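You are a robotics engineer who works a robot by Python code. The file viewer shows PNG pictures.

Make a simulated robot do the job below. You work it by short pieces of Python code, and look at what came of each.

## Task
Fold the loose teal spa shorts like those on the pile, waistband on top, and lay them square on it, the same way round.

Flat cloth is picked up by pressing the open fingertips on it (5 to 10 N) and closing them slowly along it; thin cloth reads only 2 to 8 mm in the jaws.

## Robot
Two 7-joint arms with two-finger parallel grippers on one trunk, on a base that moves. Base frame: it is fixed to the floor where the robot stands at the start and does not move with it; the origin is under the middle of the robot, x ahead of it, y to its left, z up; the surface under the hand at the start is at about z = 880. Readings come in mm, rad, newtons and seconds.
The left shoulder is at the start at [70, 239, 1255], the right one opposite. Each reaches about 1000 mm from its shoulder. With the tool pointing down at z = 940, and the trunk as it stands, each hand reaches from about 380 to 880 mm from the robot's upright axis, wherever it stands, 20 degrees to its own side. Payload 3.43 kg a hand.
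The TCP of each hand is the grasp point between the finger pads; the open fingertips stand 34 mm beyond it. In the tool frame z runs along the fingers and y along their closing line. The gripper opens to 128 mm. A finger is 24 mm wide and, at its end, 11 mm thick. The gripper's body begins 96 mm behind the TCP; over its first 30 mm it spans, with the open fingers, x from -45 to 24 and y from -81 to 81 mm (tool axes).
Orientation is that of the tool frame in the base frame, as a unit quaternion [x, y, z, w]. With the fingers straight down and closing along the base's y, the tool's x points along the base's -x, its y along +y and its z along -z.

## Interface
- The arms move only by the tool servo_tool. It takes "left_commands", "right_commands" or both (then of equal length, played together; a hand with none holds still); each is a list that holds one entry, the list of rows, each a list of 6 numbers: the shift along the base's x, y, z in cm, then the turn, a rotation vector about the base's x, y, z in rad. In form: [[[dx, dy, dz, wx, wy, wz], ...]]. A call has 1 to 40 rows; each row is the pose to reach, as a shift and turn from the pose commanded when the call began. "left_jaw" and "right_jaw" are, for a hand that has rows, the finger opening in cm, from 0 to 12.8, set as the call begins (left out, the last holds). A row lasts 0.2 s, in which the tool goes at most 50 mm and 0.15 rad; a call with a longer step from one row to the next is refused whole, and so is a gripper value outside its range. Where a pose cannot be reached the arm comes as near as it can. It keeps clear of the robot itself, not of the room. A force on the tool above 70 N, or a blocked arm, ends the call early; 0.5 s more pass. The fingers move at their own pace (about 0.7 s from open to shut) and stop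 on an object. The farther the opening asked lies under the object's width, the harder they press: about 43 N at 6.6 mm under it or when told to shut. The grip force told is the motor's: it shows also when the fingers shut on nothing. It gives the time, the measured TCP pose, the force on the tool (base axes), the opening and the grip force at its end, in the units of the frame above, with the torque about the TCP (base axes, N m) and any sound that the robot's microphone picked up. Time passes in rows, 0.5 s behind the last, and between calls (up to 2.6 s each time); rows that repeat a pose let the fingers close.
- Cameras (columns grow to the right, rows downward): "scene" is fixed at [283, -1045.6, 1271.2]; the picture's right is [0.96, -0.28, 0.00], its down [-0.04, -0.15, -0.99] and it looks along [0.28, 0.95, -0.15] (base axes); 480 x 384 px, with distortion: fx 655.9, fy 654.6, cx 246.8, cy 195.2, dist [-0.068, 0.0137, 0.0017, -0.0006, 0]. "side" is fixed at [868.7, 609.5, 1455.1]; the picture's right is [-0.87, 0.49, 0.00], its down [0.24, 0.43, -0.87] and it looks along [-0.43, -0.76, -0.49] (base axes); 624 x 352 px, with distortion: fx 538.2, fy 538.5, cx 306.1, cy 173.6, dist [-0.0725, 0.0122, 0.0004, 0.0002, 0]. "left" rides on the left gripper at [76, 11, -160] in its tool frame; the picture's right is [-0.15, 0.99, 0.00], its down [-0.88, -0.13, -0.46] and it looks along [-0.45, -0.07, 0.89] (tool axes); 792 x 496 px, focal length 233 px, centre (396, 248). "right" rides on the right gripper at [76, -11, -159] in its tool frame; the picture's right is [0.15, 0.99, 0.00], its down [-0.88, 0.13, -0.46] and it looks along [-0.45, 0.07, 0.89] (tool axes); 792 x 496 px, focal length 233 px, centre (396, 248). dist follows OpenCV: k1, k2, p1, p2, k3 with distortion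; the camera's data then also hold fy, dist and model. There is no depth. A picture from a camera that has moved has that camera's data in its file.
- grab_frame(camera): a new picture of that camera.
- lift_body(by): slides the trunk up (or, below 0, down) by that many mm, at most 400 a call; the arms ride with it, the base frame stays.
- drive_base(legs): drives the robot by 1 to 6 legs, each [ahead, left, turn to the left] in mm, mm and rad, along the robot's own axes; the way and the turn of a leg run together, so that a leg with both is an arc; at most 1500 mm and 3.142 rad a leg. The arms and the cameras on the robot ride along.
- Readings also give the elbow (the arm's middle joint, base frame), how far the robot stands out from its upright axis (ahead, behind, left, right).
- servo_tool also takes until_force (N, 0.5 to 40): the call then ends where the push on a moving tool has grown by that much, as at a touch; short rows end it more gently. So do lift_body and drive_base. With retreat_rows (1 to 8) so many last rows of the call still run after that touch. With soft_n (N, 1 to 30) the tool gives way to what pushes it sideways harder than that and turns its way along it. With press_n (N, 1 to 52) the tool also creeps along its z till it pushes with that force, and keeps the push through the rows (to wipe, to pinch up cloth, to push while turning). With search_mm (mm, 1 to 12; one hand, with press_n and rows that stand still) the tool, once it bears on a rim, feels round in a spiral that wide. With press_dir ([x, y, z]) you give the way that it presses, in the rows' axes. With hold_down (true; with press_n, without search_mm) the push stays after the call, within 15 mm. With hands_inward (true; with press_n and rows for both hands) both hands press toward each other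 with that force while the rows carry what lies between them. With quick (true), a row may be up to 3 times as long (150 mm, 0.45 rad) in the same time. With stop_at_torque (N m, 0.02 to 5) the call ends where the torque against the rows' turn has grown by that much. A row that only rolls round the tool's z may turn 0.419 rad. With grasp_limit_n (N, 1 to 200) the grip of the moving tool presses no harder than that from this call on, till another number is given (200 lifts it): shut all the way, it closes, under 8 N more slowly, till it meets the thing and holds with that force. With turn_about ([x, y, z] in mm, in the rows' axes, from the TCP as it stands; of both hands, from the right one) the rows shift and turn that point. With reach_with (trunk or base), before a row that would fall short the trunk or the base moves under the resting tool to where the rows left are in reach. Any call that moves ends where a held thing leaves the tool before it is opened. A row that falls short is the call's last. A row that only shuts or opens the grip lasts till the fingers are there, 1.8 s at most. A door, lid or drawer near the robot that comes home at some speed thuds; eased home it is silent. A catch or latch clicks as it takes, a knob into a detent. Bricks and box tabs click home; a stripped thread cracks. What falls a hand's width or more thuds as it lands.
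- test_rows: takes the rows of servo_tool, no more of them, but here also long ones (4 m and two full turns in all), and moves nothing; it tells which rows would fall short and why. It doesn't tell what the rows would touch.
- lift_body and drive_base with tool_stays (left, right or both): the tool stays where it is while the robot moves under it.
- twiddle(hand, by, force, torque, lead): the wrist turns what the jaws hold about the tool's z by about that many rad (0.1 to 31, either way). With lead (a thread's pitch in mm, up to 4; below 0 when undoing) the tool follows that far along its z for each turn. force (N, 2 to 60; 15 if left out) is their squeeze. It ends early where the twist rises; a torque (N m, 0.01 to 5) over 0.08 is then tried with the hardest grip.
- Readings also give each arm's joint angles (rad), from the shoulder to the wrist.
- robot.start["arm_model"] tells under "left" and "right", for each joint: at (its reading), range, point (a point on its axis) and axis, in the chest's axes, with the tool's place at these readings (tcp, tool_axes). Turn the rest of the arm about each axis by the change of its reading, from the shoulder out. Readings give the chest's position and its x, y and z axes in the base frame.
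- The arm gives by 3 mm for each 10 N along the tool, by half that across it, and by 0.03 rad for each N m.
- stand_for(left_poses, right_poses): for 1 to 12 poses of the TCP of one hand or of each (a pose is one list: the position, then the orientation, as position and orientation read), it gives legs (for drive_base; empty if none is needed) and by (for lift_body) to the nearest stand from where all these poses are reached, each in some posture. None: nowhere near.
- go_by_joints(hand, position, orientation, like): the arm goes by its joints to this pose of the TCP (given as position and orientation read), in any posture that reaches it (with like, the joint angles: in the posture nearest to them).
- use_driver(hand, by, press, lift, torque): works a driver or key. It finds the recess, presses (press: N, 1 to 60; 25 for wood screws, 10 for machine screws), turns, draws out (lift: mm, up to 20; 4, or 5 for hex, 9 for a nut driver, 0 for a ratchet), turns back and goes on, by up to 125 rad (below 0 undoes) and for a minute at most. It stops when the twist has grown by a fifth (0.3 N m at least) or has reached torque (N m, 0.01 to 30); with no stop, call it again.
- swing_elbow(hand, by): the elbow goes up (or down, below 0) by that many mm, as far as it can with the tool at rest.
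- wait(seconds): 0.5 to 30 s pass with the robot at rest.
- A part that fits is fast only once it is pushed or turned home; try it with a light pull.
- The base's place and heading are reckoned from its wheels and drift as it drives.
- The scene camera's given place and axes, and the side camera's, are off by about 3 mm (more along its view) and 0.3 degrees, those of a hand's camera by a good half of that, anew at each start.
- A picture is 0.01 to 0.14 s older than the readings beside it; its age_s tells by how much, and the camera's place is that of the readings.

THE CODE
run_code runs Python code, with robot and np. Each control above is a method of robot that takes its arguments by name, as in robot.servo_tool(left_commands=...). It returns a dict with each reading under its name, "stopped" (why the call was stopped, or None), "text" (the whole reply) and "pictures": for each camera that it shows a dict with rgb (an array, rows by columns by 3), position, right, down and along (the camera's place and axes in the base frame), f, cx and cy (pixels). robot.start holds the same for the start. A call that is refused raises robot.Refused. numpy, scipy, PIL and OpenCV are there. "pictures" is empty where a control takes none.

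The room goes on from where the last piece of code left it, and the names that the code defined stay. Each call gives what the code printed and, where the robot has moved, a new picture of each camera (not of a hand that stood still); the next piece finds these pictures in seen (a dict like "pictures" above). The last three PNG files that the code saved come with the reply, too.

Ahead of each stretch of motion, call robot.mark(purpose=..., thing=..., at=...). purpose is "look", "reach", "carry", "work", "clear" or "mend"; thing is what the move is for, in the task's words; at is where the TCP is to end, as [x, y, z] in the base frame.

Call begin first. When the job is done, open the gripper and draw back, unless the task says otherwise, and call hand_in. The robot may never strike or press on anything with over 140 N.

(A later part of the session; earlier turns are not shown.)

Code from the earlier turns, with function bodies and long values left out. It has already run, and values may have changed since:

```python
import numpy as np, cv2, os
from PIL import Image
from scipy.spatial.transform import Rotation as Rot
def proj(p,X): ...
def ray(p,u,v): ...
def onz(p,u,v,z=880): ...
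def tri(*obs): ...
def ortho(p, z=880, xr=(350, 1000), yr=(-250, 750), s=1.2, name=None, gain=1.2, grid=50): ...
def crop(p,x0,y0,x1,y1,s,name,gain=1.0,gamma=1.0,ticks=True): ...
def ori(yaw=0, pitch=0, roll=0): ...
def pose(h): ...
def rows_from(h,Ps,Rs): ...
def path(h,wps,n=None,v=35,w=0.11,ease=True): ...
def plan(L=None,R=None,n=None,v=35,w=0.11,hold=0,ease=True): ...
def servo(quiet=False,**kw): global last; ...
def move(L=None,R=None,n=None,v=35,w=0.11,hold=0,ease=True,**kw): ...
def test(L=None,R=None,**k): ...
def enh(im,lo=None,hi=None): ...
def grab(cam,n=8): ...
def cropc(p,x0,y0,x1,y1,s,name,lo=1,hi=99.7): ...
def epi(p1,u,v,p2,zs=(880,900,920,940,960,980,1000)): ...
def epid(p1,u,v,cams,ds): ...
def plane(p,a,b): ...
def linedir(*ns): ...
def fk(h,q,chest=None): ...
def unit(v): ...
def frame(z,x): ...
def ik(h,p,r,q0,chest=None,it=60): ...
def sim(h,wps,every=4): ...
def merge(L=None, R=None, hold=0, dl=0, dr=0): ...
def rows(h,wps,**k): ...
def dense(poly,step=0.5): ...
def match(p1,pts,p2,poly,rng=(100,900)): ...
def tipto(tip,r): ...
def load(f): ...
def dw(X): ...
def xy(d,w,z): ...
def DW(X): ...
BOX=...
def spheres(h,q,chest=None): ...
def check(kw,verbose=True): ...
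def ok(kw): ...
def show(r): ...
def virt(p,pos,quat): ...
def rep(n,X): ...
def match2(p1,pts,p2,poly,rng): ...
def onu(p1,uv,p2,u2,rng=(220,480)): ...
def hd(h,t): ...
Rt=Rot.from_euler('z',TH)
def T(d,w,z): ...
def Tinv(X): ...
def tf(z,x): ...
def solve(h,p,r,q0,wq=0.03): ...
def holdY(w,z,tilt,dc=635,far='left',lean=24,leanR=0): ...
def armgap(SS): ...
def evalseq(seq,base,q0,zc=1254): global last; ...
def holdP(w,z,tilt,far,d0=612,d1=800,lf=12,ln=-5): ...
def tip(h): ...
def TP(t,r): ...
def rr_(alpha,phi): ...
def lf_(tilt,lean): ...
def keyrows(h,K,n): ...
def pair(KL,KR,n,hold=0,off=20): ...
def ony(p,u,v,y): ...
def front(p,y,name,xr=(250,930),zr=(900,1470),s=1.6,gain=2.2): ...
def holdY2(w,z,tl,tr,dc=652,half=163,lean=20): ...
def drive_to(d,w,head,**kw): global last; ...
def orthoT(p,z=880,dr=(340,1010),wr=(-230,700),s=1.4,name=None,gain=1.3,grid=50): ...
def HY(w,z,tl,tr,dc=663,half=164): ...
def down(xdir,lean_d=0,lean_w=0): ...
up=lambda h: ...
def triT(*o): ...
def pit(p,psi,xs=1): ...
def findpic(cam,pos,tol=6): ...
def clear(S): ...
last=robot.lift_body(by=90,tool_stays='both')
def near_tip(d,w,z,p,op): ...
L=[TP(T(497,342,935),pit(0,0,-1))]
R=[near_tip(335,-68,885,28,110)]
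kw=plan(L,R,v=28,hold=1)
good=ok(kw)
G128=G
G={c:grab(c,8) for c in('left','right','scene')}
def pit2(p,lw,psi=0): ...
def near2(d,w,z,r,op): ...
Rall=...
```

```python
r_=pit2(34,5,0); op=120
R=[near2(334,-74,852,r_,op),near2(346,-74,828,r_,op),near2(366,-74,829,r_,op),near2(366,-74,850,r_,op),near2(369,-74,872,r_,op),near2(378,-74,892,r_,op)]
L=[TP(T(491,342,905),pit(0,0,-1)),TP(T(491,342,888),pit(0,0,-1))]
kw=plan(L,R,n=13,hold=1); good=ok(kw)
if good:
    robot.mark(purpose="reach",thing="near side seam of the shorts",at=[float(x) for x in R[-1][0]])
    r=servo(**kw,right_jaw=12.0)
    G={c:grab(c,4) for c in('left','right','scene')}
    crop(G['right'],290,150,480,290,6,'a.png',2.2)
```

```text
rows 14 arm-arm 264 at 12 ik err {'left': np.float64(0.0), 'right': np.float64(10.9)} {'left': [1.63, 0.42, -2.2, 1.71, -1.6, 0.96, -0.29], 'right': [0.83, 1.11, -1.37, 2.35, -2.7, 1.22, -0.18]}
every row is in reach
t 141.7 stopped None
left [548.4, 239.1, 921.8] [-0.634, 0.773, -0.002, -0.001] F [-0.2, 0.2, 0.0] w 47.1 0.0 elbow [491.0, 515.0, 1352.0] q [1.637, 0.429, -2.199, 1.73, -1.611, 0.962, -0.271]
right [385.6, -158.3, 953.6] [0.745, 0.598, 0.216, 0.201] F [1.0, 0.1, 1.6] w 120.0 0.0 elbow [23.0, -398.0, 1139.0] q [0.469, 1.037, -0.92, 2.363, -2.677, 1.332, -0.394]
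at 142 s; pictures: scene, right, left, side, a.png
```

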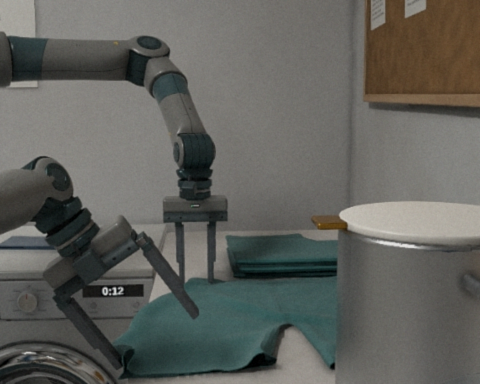

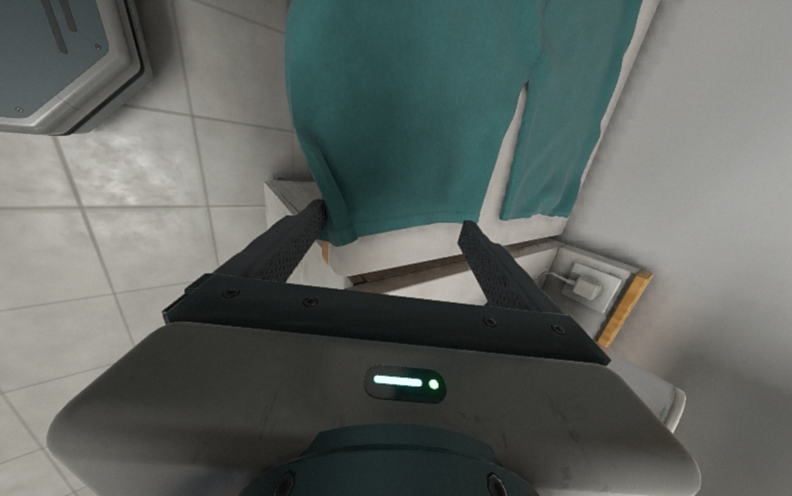

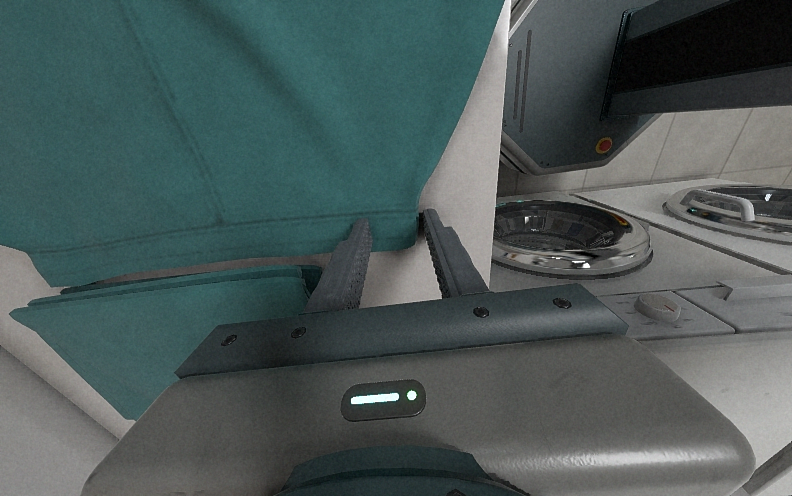

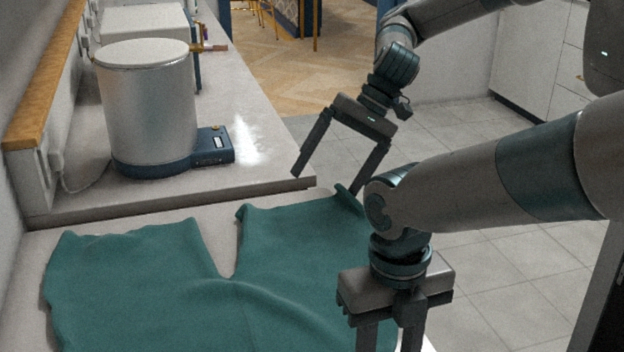

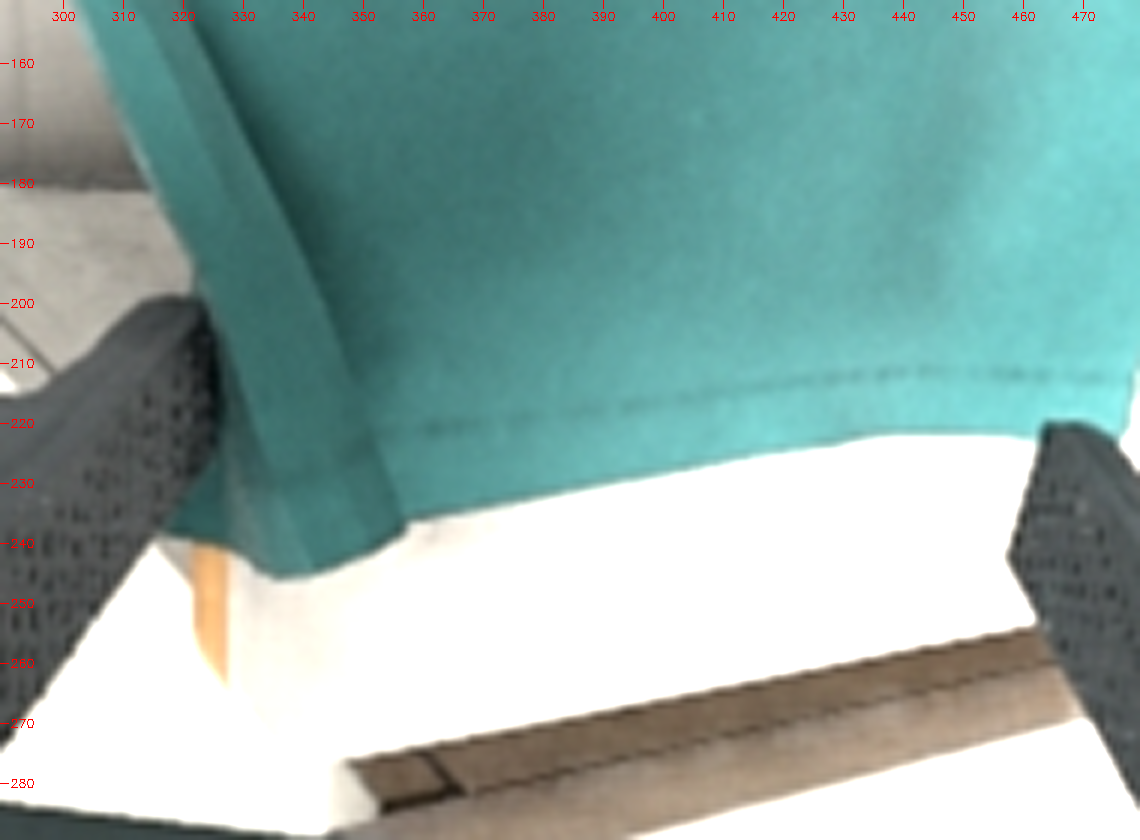

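```python
G={c:grab(c,12) for c in('right','scene','side')}
crop(G['scene'],85,310,185,384,12,'a.png',2.6,0.9)
crop(G['side'],310,160,385,230,12,'b.png',2.6,0.9)
p,rr=pose('right')
for s in(-1,1):
    for x in(-12,12): X=p+rr.apply([x,s*60,34]); print(Tinv(X).round(),proj(G['scene'],X).round(1),proj(G['side'],X).round(1))
print(triT((G['right'],340,245),(G['scene'],124,346)),triT((G['right'],357,238),(G['scene'],132,348)))
```

```text
[378. -87. 891.] [117.8 367.3] [342.7 194.8]
[378. -63. 893.] [119.4 359.3] [347.2 200. ]
[478. -92. 958.] [187.8 321.3] [294.2 171.9]
[478. -68. 960.] [187.7 314.3] [297.9 176.9]
(array([383.3, -89.1, 921.5]), [5.4, 5.4]) (array([396.9, -86.7, 918.1]), [2.5, 2.5])
at 142 s; pictures: a.png, b.png
```

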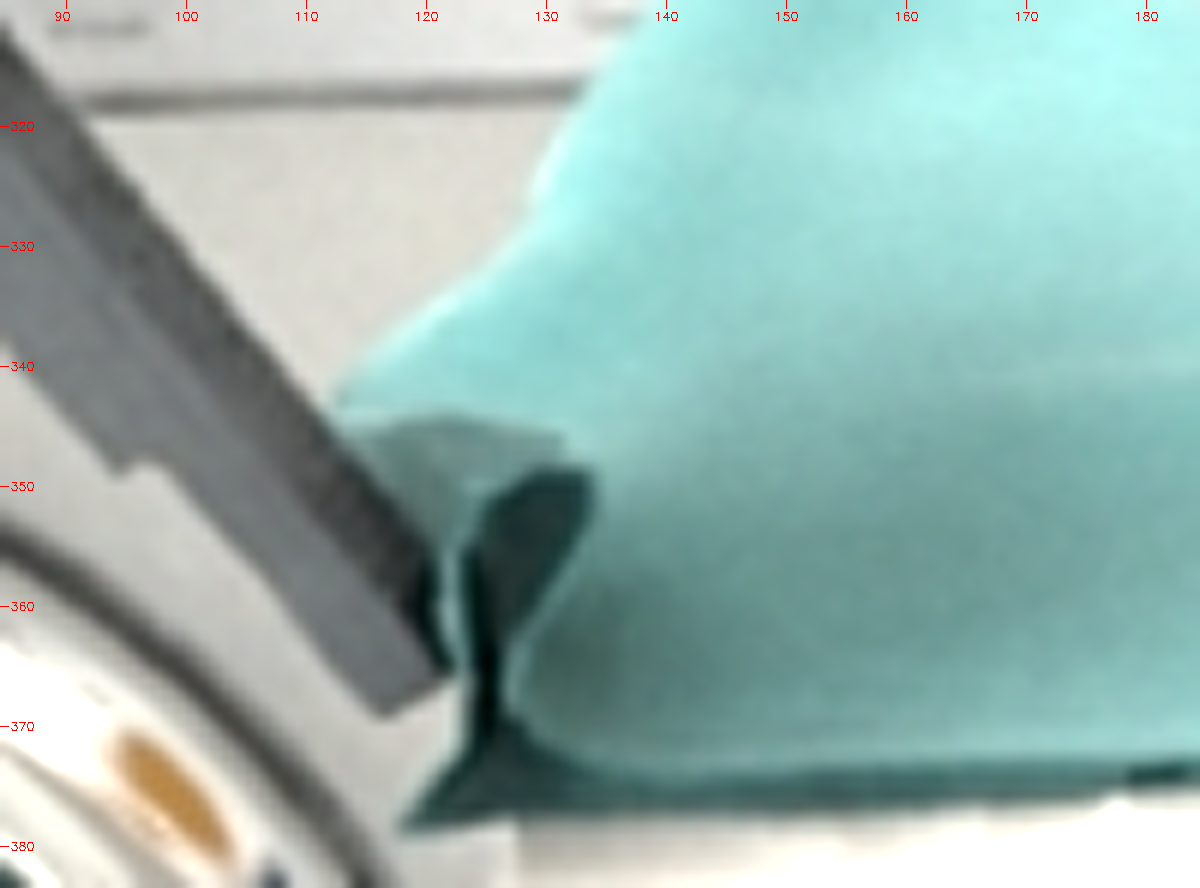

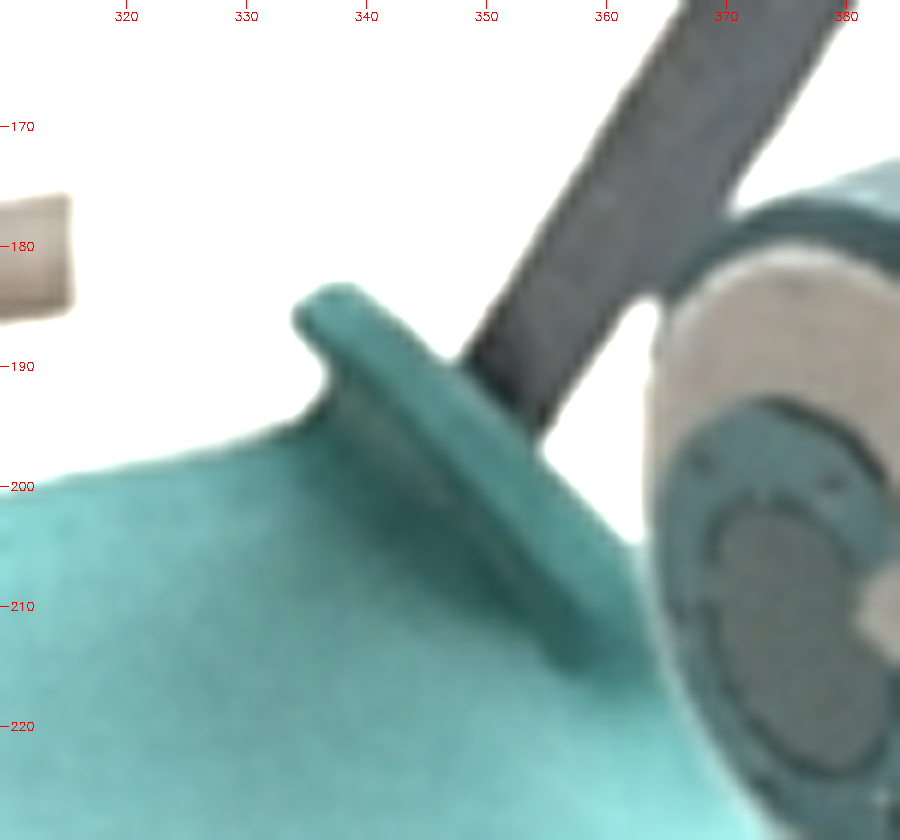

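```python
R=[near2(376,-74,889,pit2(23,3),120),near2(375,-74,886,pit2(12,0),120)]
kw=plan(None,R,n=5)
if ok(kw):
    robot.mark(purpose="reach",thing="near hem corner of the shorts",at=[float(x) for x in TP(T(396,-74,889),pit2(12,0))[0]])
    r=servo(**kw,quiet=True)
    Ps=[tipto(T(d,-74,z),pit2(12,0)) for d,z in((413,893),(402,890.5),(396,889),(396,889),(396,889),(396,889))]
    r=servo(right_commands=[rows_from('right',Ps,[pit2(12,0)]*6)],right_jaw=0,grasp_limit_n=45)
    G={c:grab(c,6) for c in('right','scene','side')}
    crop(G['scene'],85,310,185,384,12,'a.png',2.6,0.9)
    crop(G['right'],330,150,480,290,6,'b.png',2.4)
```

```text
rows 5 arm-arm 213 at 4 ik err {'left': 0, 'right': np.float64(0.0)} {'left': [1.64, 0.43, -2.2, 1.73, -1.61, 0.96, -0.27], 'right': [0.7, 0.88, -0.97, 2.1, -2.26, 1.6, -0.57]}
every row is in reach
t 144.6 stopped None
left [548.6, 239.4, 921.8] [-0.635, 0.773, -0.002, -0.001] F [-0.3, 0.6, 0.2] w 47.1 0.1 elbow [491.0, 515.0, 1352.0] q [1.637, 0.429, -2.199, 1.73, -1.613, 0.962, -0.271]
right [367.8, -148.3, 923.7] [0.769, 0.631, 0.067, 0.083] F [1.9, -0.1, 4.0] w 3.6 42.8 elbow [81.0, -379.0, 1129.0] q [0.63, 0.923, -0.977, 2.217, -2.307, 1.6, -0.501]
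at 145 s; pictures: scene, right, side, a.png, b.png
```

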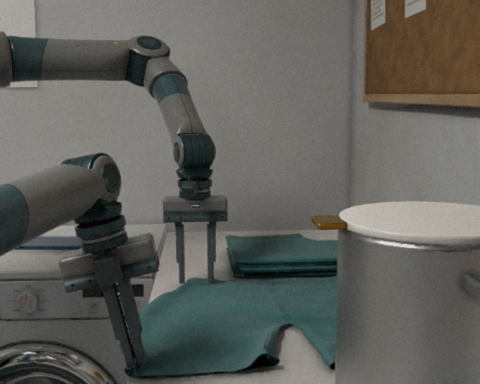

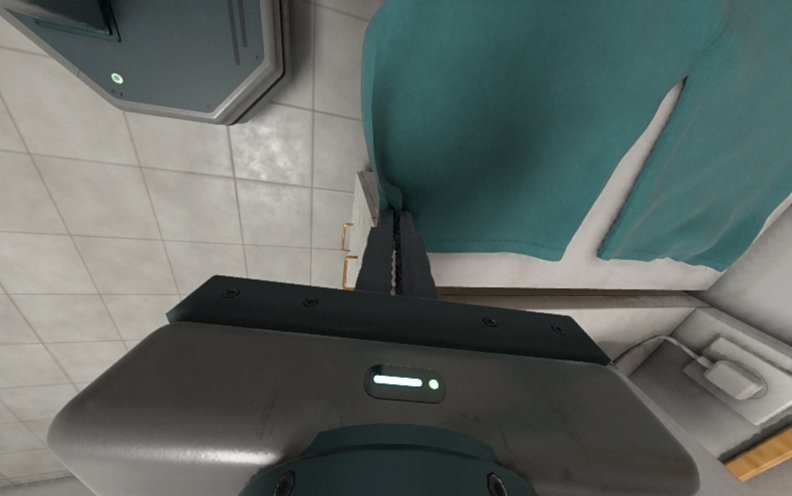

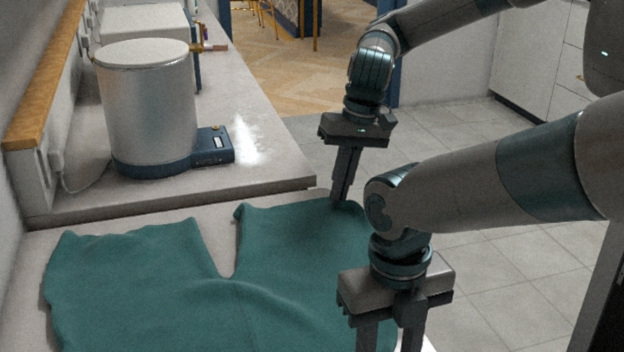

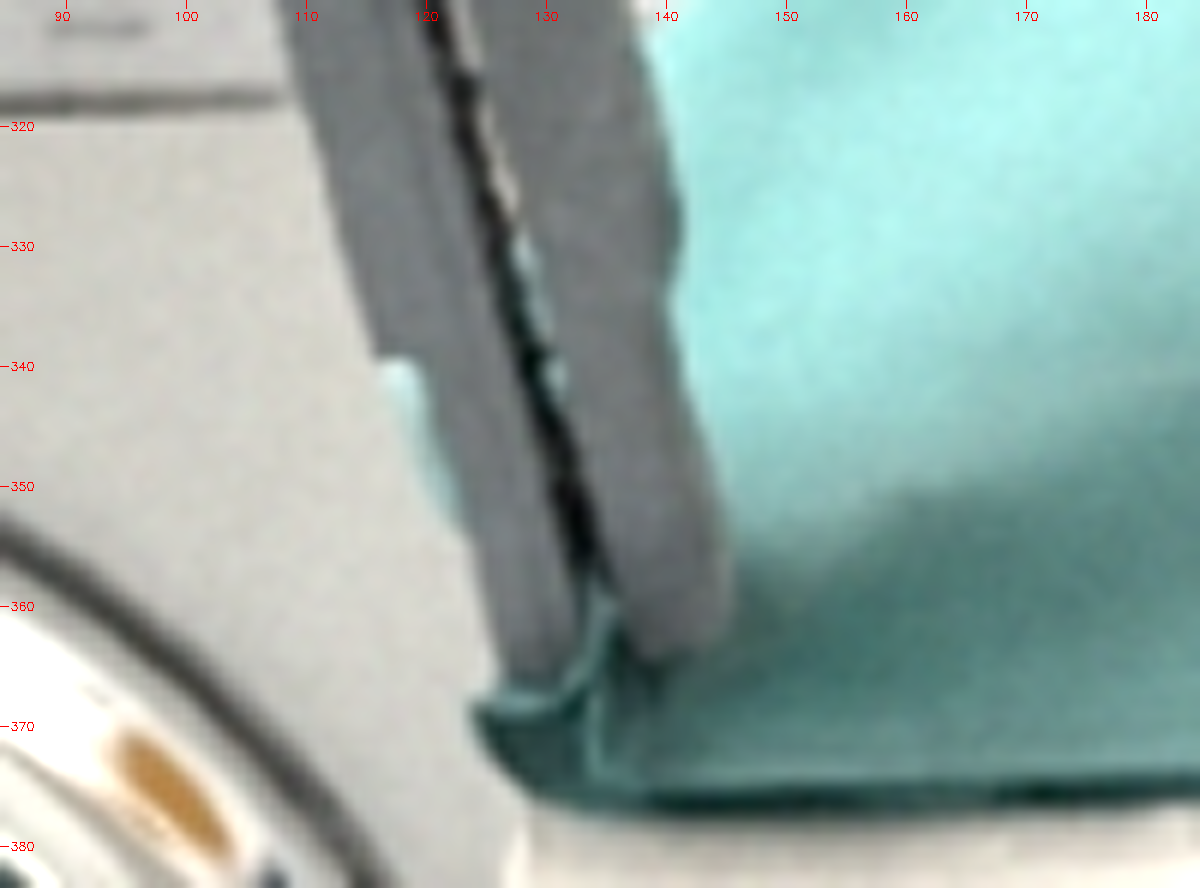

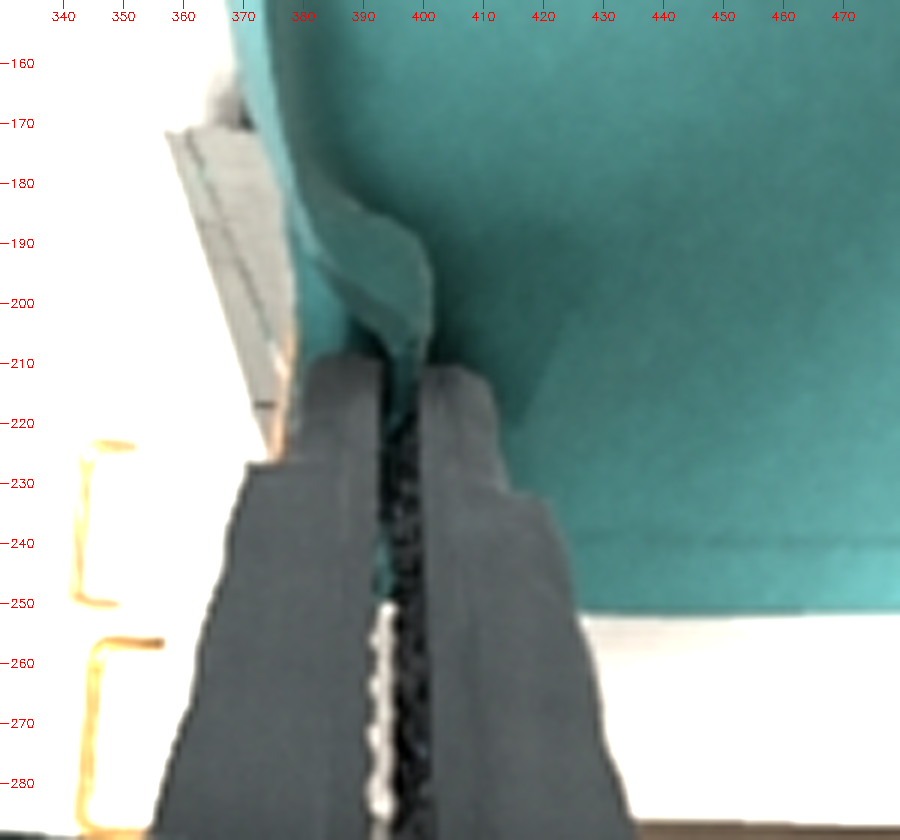

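```python
robot.mark(purpose="reach",thing="near waist corner of the shorts",at=[float(x) for x in TP(T(491,342,883),pit(0,0,-1))[0]])
r=servo(left_commands=[[[0]*6]*3],press_n=6); print(Tinv(tip('left')))
r=servo(left_commands=[[[0]*6]*5],press_n=6,left_jaw=0,grasp_limit_n=45); print(Tinv(tip('left')))
G={c:grab(c,6) for c in('left','scene')}
crop(G['left'],330,150,480,290,6,'a.png',2.6)
crop(G['scene'],160,240,240,310,12,'b.png',2.4,0.9)
```

```text
t 145.5 stopped None
left [548.5, 239.2, 917.0] [-0.634, 0.773, -0.003, -0.001] F [-0.6, 0.3, 4.0] w 47.1 0.1 elbow [491.0, 514.0, 1348.0] q [1.628, 0.428, -2.201, 1.724, -1.62, 0.956, -0.269]
right [367.5, -148.3, 923.9] [0.769, 0.631, 0.067, 0.083] F [1.8, 0.0, 3.7] w 3.6 42.6 elbow [81.0, -379.0, 1129.0] q [0.63, 0.923, -0.977, 2.217, -2.306, 1.6, -0.501]
[491.11151095 341.85752638 883.00068034]
t 147.9 stopped None
left [549.0, 238.3, 918.1] [-0.632, 0.775, -0.005, -0.002] F [1.1, -0.5, 5.0] w 4.4 42.3 elbow [491.0, 515.0, 1348.0] q [1.627, 0.431, -2.197, 1.724, -1.621, 0.956, -0.276]
right [367.4, -148.4, 923.8] [0.769, 0.63, 0.067, 0.083] F [1.4, -0.1, 3.8] w 3.6 43.1 elbow [81.0, -379.0, 1129.0] q [0.63, 0.923, -0.977, 2.215, -2.306, 1.6, -0.501]
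[491.83929912 340.9337058  884.10197185]
at 148 s; pictures: scene, left, side, a.png, b.png
```

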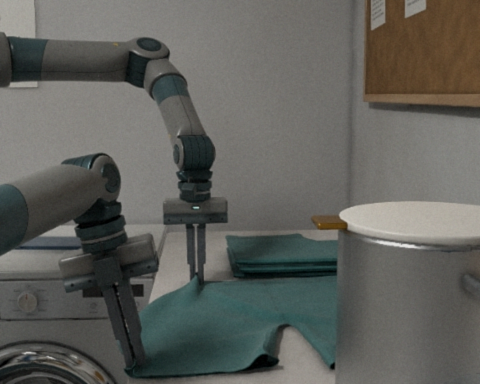

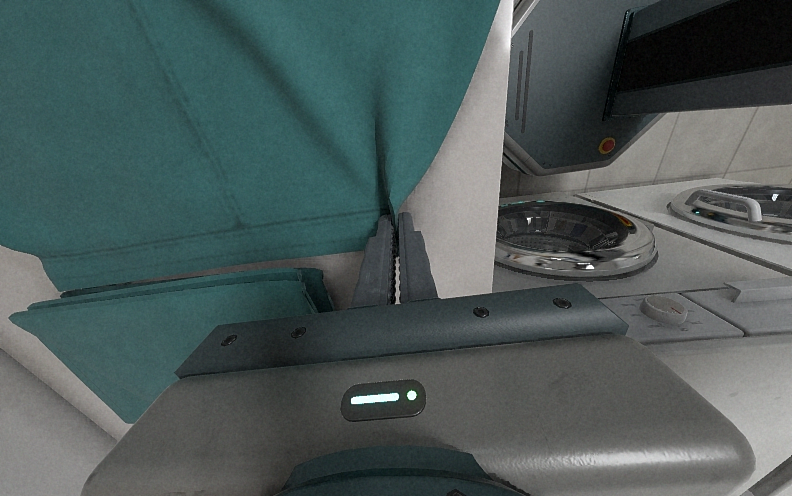

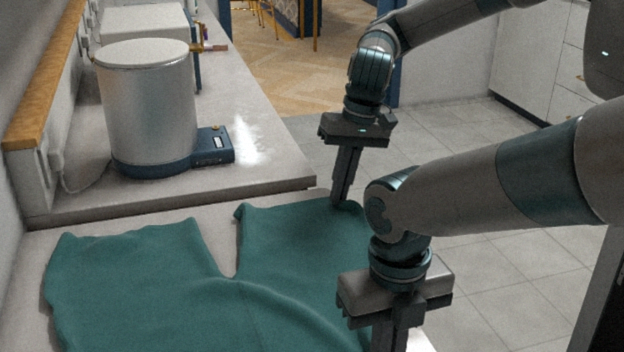

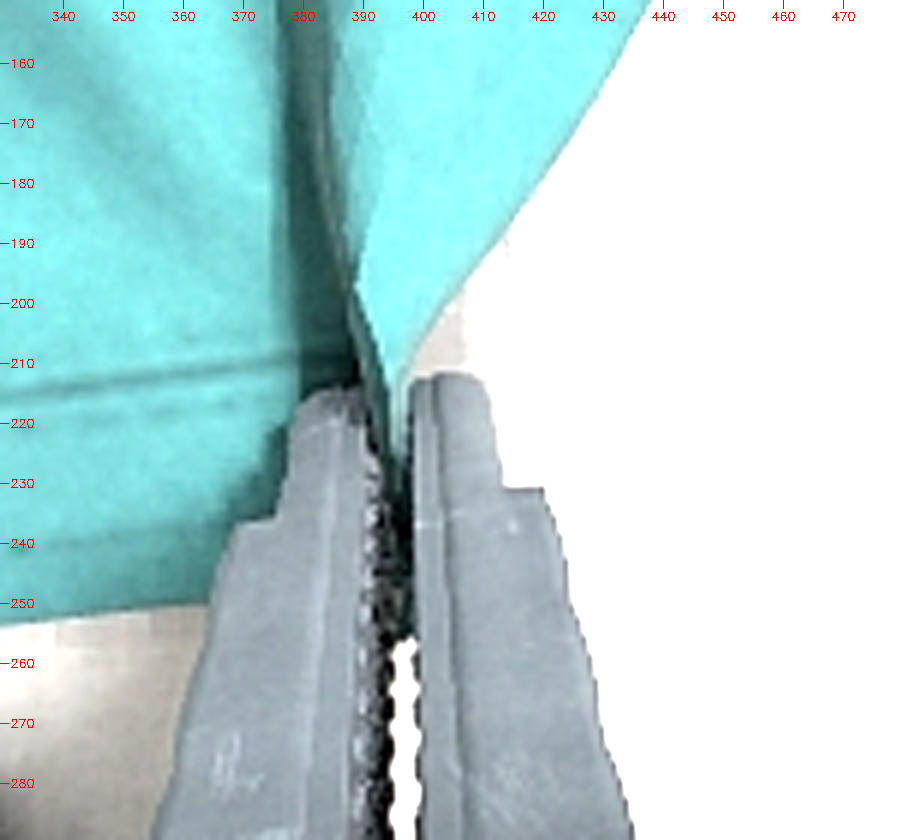

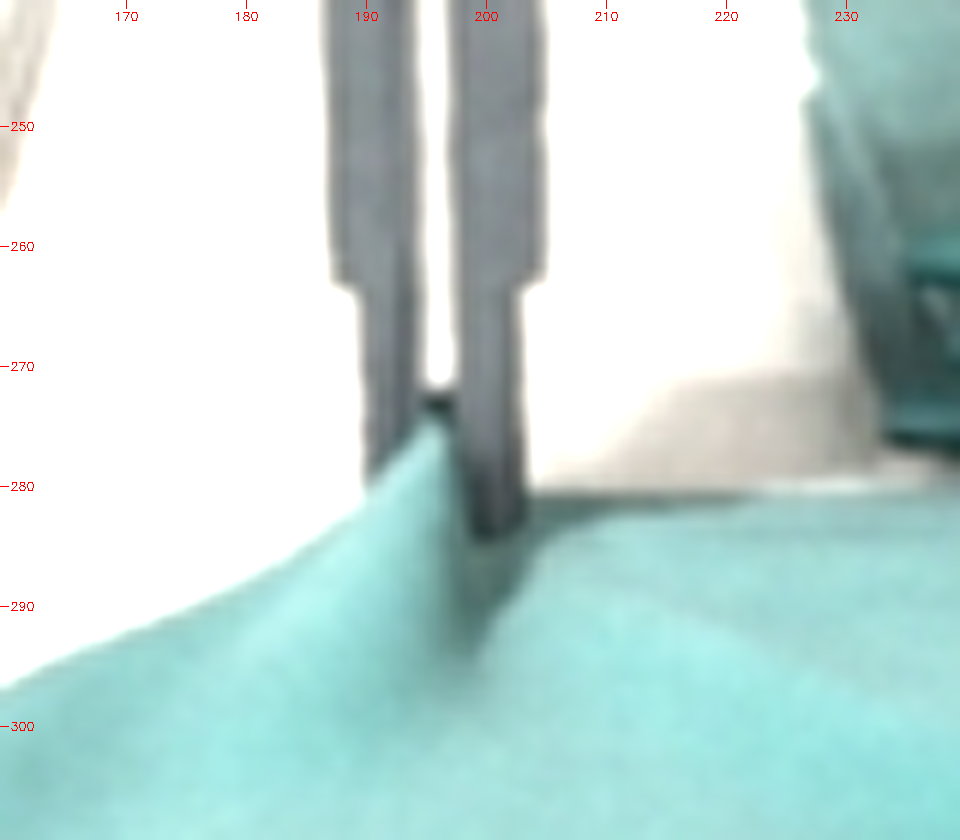

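```python
KL=[TP(T(500,340,925),pit(0,0,-1)),TP(T(535,338,975),pit(0,0,-1)),TP(T(585,336,1005),pit(0,0,-1))]
KR=[TP(T(400,-74,975),pit(5,0)),TP(T(455,-75,1070),pit(0,0)),TP(T(553,-76,1128),pit(0,0))]
kw=pair(KL,KR,12,off=34)
if ok(kw):
    robot.mark(purpose="work",thing="lengthwise fold of the shorts",at=[float(x) for x in KR[-1][0]])
    r=servo(**kw)
```

```text
grip distance [426. 427. 430. 431. 431. 431.]
max step 1.98 0.003 total turn 0.01
max step 3.6 0.035 total turn 0.21
rows 12 arm-arm 222 at 7 ik err {'left': np.float64(0.0), 'right': np.float64(0.0)} {'left': [1.74, 0.38, -2.07, 1.44, -1.34, 1.17, -0.59], 'right': [1.28, 0.67, -0.95, 1.61, -1.8, 2.01, -0.76]}
every row is in reach
t 151.6 stopped None
left [640.0, 216.3, 1036.3] [-0.634, 0.773, 0.002, 0.003] F [0.3, -0.3, -0.3] w 4.4 43.7 elbow [489.0, 496.0, 1400.0] q [1.752, 0.389, -2.066, 1.471, -1.353, 1.175, -0.567]
right [527.3, -183.2, 1160.0] [0.772, 0.636, -0.001, 0.001] F [0.5, 0.0, -0.4] w 3.6 42.4 elbow [241.0, -357.9, 1331.0] q [1.515, 0.759, -1.326, 1.634, -1.604, 1.778, -0.716]
at 152 s; pictures: scene, right, left, side
```

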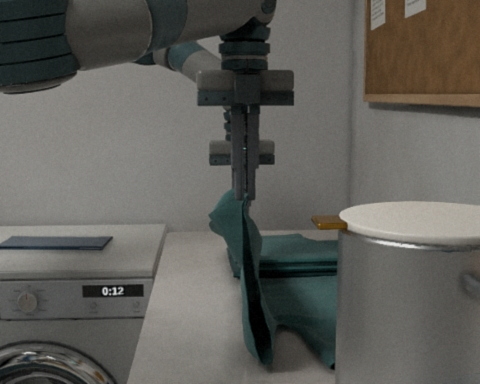

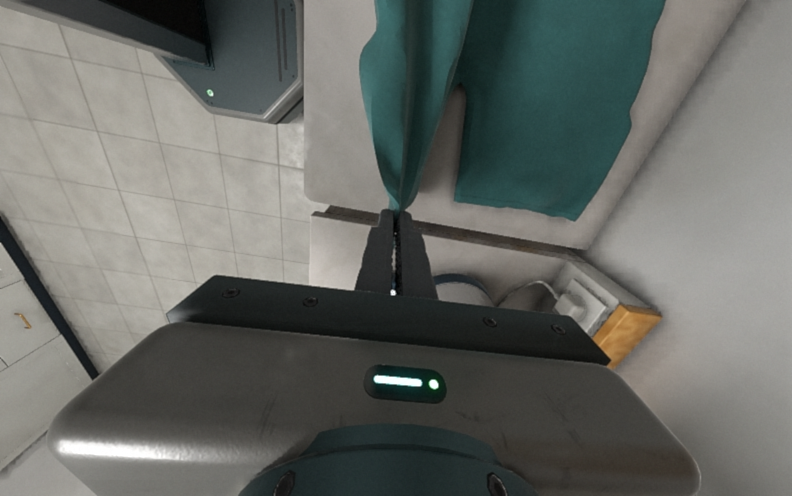

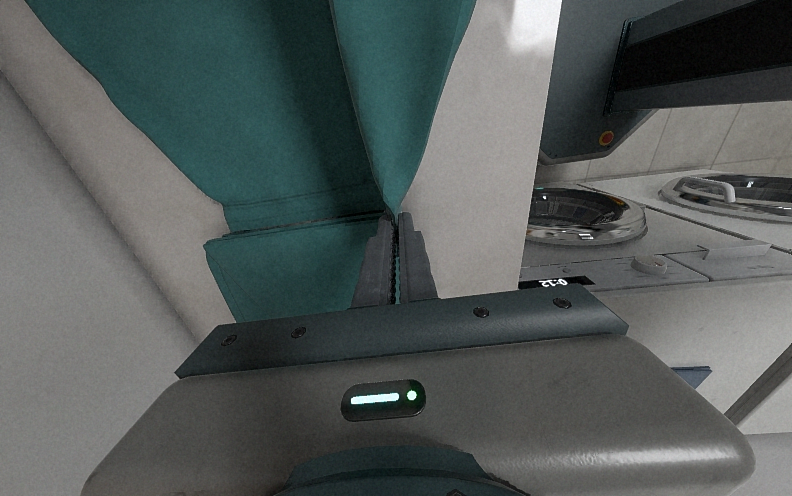

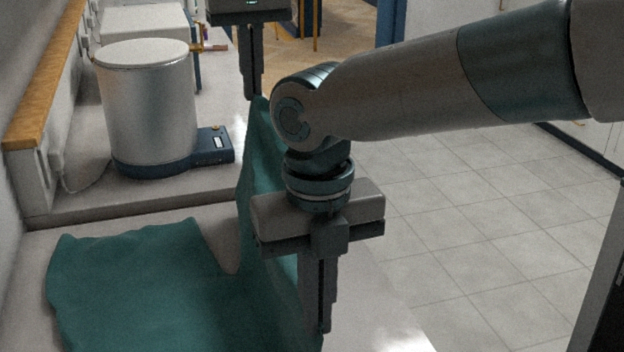

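```python
robot.mark(purpose="work",thing="lengthwise fold of the shorts",at=[float(x) for x in TP(T(703,-76,1128),pit(0,0))[0]])
drive_to(58,208,-11.4)
print(Tinv(tip('left')).round(),Tinv(tip('right')).round())
KL=[TP(T(770,335,982),pit(2,0,-1)),TP(T(795,334,948),pit(4,0,-1)),TP(T(806,334,915),pit(5,0,-1))]
KR=[TP(T(790,-81,1088),pit(10,0)),TP(T(858,-86,1015),pit(19,0)),TP(T(888,-90,930),pit(24,0))]
kw=pair(KL,KR,11,off=34,hold=1); good=ok(kw)
```

```text
leg [150.   0.] 0.002
t 154.9 stopped None
left [785.7, 188.5, 1036.7] [-0.635, 0.773, 0.001, 0.004] F [-0.3, -0.5, -0.4] w 4.4 42.9 elbow [636.0, 468.0, 1400.0] q [1.754, 0.389, -2.066, 1.475, -1.354, 1.173, -0.564]
right [674.0, -211.4, 1160.6] [0.771, 0.637, -0.001, 0.001] F [1.0, 1.5, 0.3] w 3.6 43.4 elbow [389.0, -387.0, 1331.0] q [1.515, 0.759, -1.326, 1.635, -1.602, 1.778, -0.714]
[98.0, 198.0, -0.2] [ 57. 213.   0.] [102.5, 192.6, 1341.0]
[ 734.  339. 1003.] [ 702.  -75. 1127.]
grip distance [433. 430. 430. 430. 431. 432.]
max step 1.43 0.011 total turn 0.08
max step 3.36 0.053 total turn 0.42
('right', 'cupboard') min 53 at row 0 end 164
('right', 'ledge') min 49 at row 10 end 49
('right', 'tab') min 52 at row 10 end 52
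('right', 'urn') min 29 at row 10 end 29
rows 12 arm-arm 204 at 9 ik err {'left': np.float64(0.0), 'right': np.float64(0.0)} {'left': [1.57, 0.27, -2.08, 1.13, -1.41, 1.06, -0.72], 'right': [1.24, 0.59, -1.4, 1.18, -2.07, 1.11, -0.92]}
every row is in reach
at 155 s; pictures: scene, right, left, side
```

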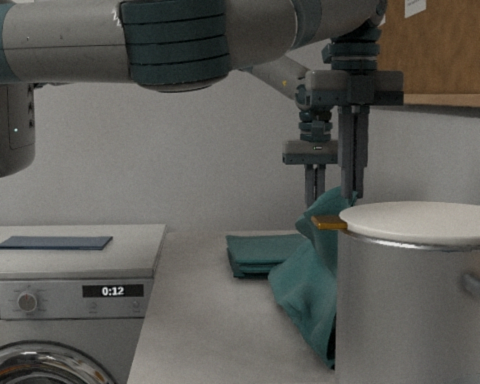

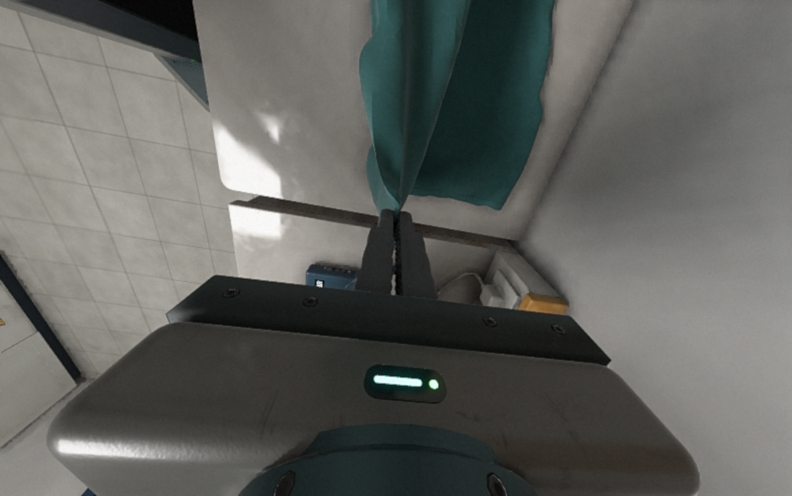

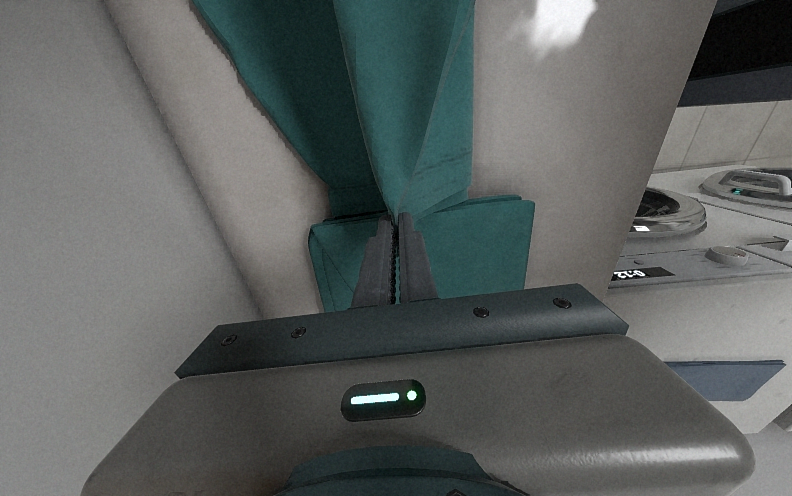

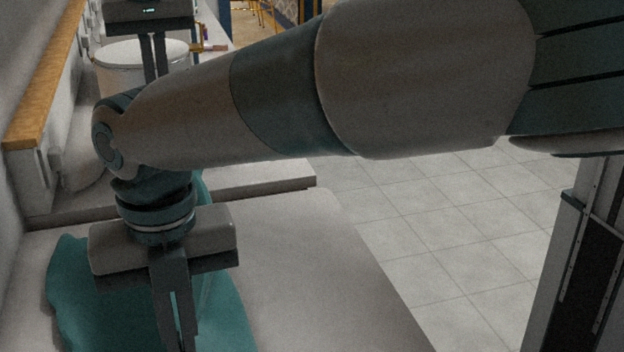

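```python
G={c:grab(c,6) for c in('left','right')}
kwv=dict(z=888,dr=(560,1000),wr=(-200,420),s=1.8,gain=2.2)
a=orthoT(G['left'],**kwv);b=orthoT(G['right'],**kwv)
c0=int((420-110)*1.8); m=a.copy(); m[:,c0:]=b[:,c0:]
Image.fromarray(m).save('a.png')
KR=[TP(T(790,-81,1088),pit2(10,-6)),TP(T(858,-86,1015),pit2(19,-12)),TP(T(888,-90,930),pit2(24,-15))]
kw=pair(KL,KR,11,off=34,hold=1); good=ok(kw)
check(plan(None,KR+[TP(T(890,-90,895),pit2(24,-15))]));
```

```text
grip distance [433. 430. 429. 430. 431. 432.]
max step 1.43 0.011 total turn 0.08
max step 3.37 0.062 total turn 0.49
('right', 'cupboard') min 54 at row 0 end 167
('right', 'urn') min 54 at row 10 end 54
rows 12 arm-arm 162 at 9 ik err {'left': np.float64(0.0), 'right': np.float64(0.0)} {'left': [1.57, 0.27, -2.08, 1.13, -1.41, 1.06, -0.72], 'right': [1.29, 0.5, -1.53, 1.18, -2.24, 1.24, -0.82]}
every row is in reach
('right', 'cupboard') min 54 at row 0 end 189
('right', 'urn') min 50 at row 10 end 50
rows 11 arm-arm 176 at 5 ik err {'left': 0, 'right': np.float64(0.0)} {'left': [1.75, 0.39, -2.07, 1.48, -1.35, 1.17, -0.56], 'right': [1.25, 0.48, -1.54, 1.11, -2.27, 1.18, -0.82]}
at 155 s; pictures: scene, side, a.png
```

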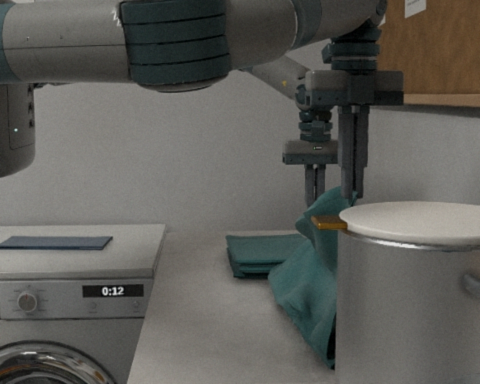

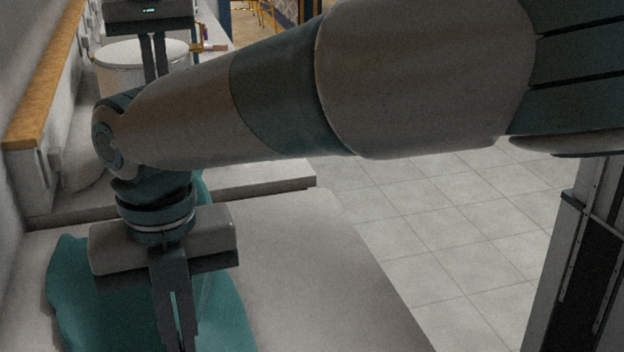

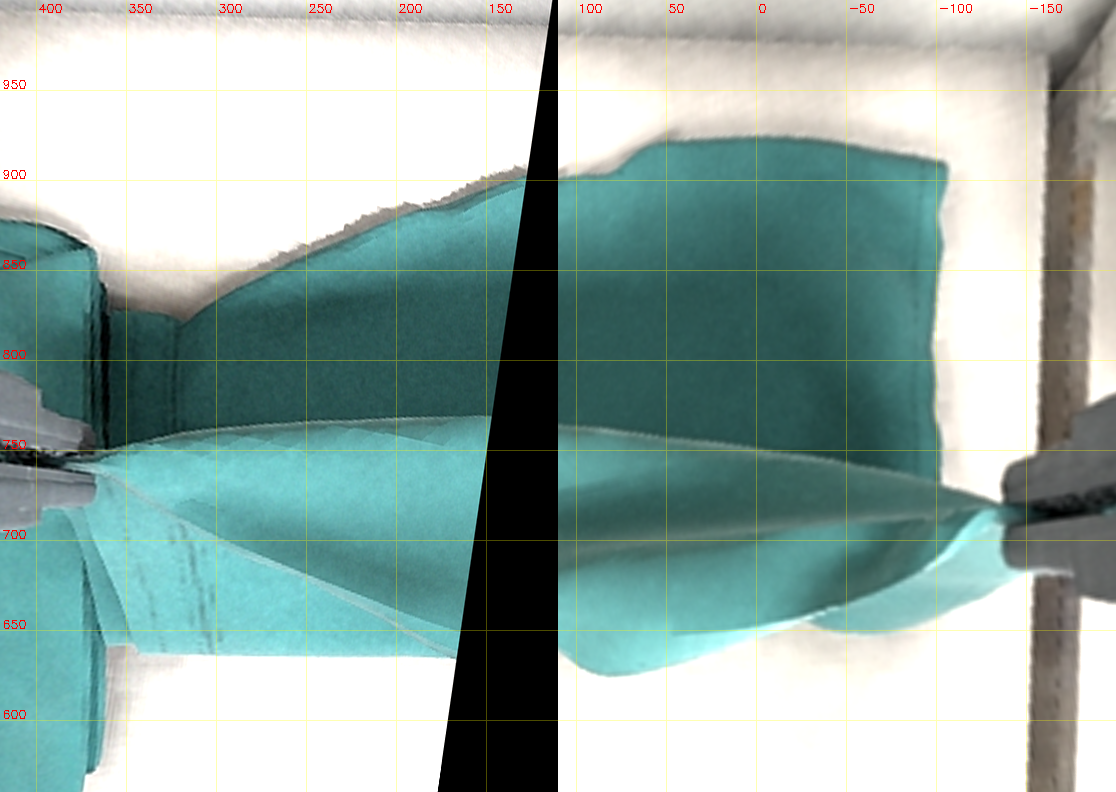

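```python
KL=[TP(T(762,337,980),pit(2,0,-1)),TP(T(783,336,946),pit(3,0,-1)),TP(T(792,336,912),pit(3,0,-1))]
KR=[TP(T(790,-79,1088),pit2(10,-6)),TP(T(860,-83,1013),pit2(18,-12)),TP(T(892,-86,925),pit2(22,-15))]
kw=pair(KL,KR,11,off=34,hold=1)
if ok(kw):
    robot.mark(purpose="work",thing="lengthwise fold of the shorts",at=[float(x) for x in KR[-1][0]])
    r=servo(**kw)
    G={c:grab(c,6) for c in('left','right')}
    kwv=dict(z=895,dr=(580,980),wr=(-170,400),s=2,gain=2.4)
    a=orthoT(G['left'],**kwv);b=orthoT(G['right'],**kwv)
    c0=int((400-130)*2); m=a.copy(); m[:,c0:]=b[:,c0:]
    Image.fromarray(m).save('a.png')
```

```text
grip distance [433. 431. 431. 431. 432. 434.]
max step 1.36 0.01 total turn 0.05
max step 3.48 0.061 total turn 0.46
('right', 'cupboard') min 54 at row 0 end 170
('right', 'wall') min 64 at row 10 end 64
('right', 'urn') min 58 at row 10 end 58
rows 12 arm-arm 162 at 9 ik err {'left': np.float64(0.0), 'right': np.float64(0.0)} {'left': [1.57, 0.28, -2.08, 1.16, -1.4, 1.07, -0.72], 'right': [1.3, 0.47, -1.53, 1.11, -2.21, 1.25, -0.85]}
every row is in reach
t 158.2 stopped None
left [841.4, 174.6, 945.2] [-0.634, 0.772, -0.021, 0.017] F [0.2, -1.6, 0.3] w 4.4 42.7 elbow [643.0, 427.0, 1327.0] q [1.574, 0.295, -2.066, 1.189, -1.419, 1.077, -0.698]
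right [847.4, -248.2, 955.2] [0.738, 0.636, 0.022, 0.225] F [0.1, 0.7, 1.2] w 3.6 43.1 elbow [457.0, -295.0, 1237.0] q [1.3, 0.48, -1.531, 1.138, -2.208, 1.26, -0.841]
at 158 s; pictures: scene, right, left, side, a.png
```

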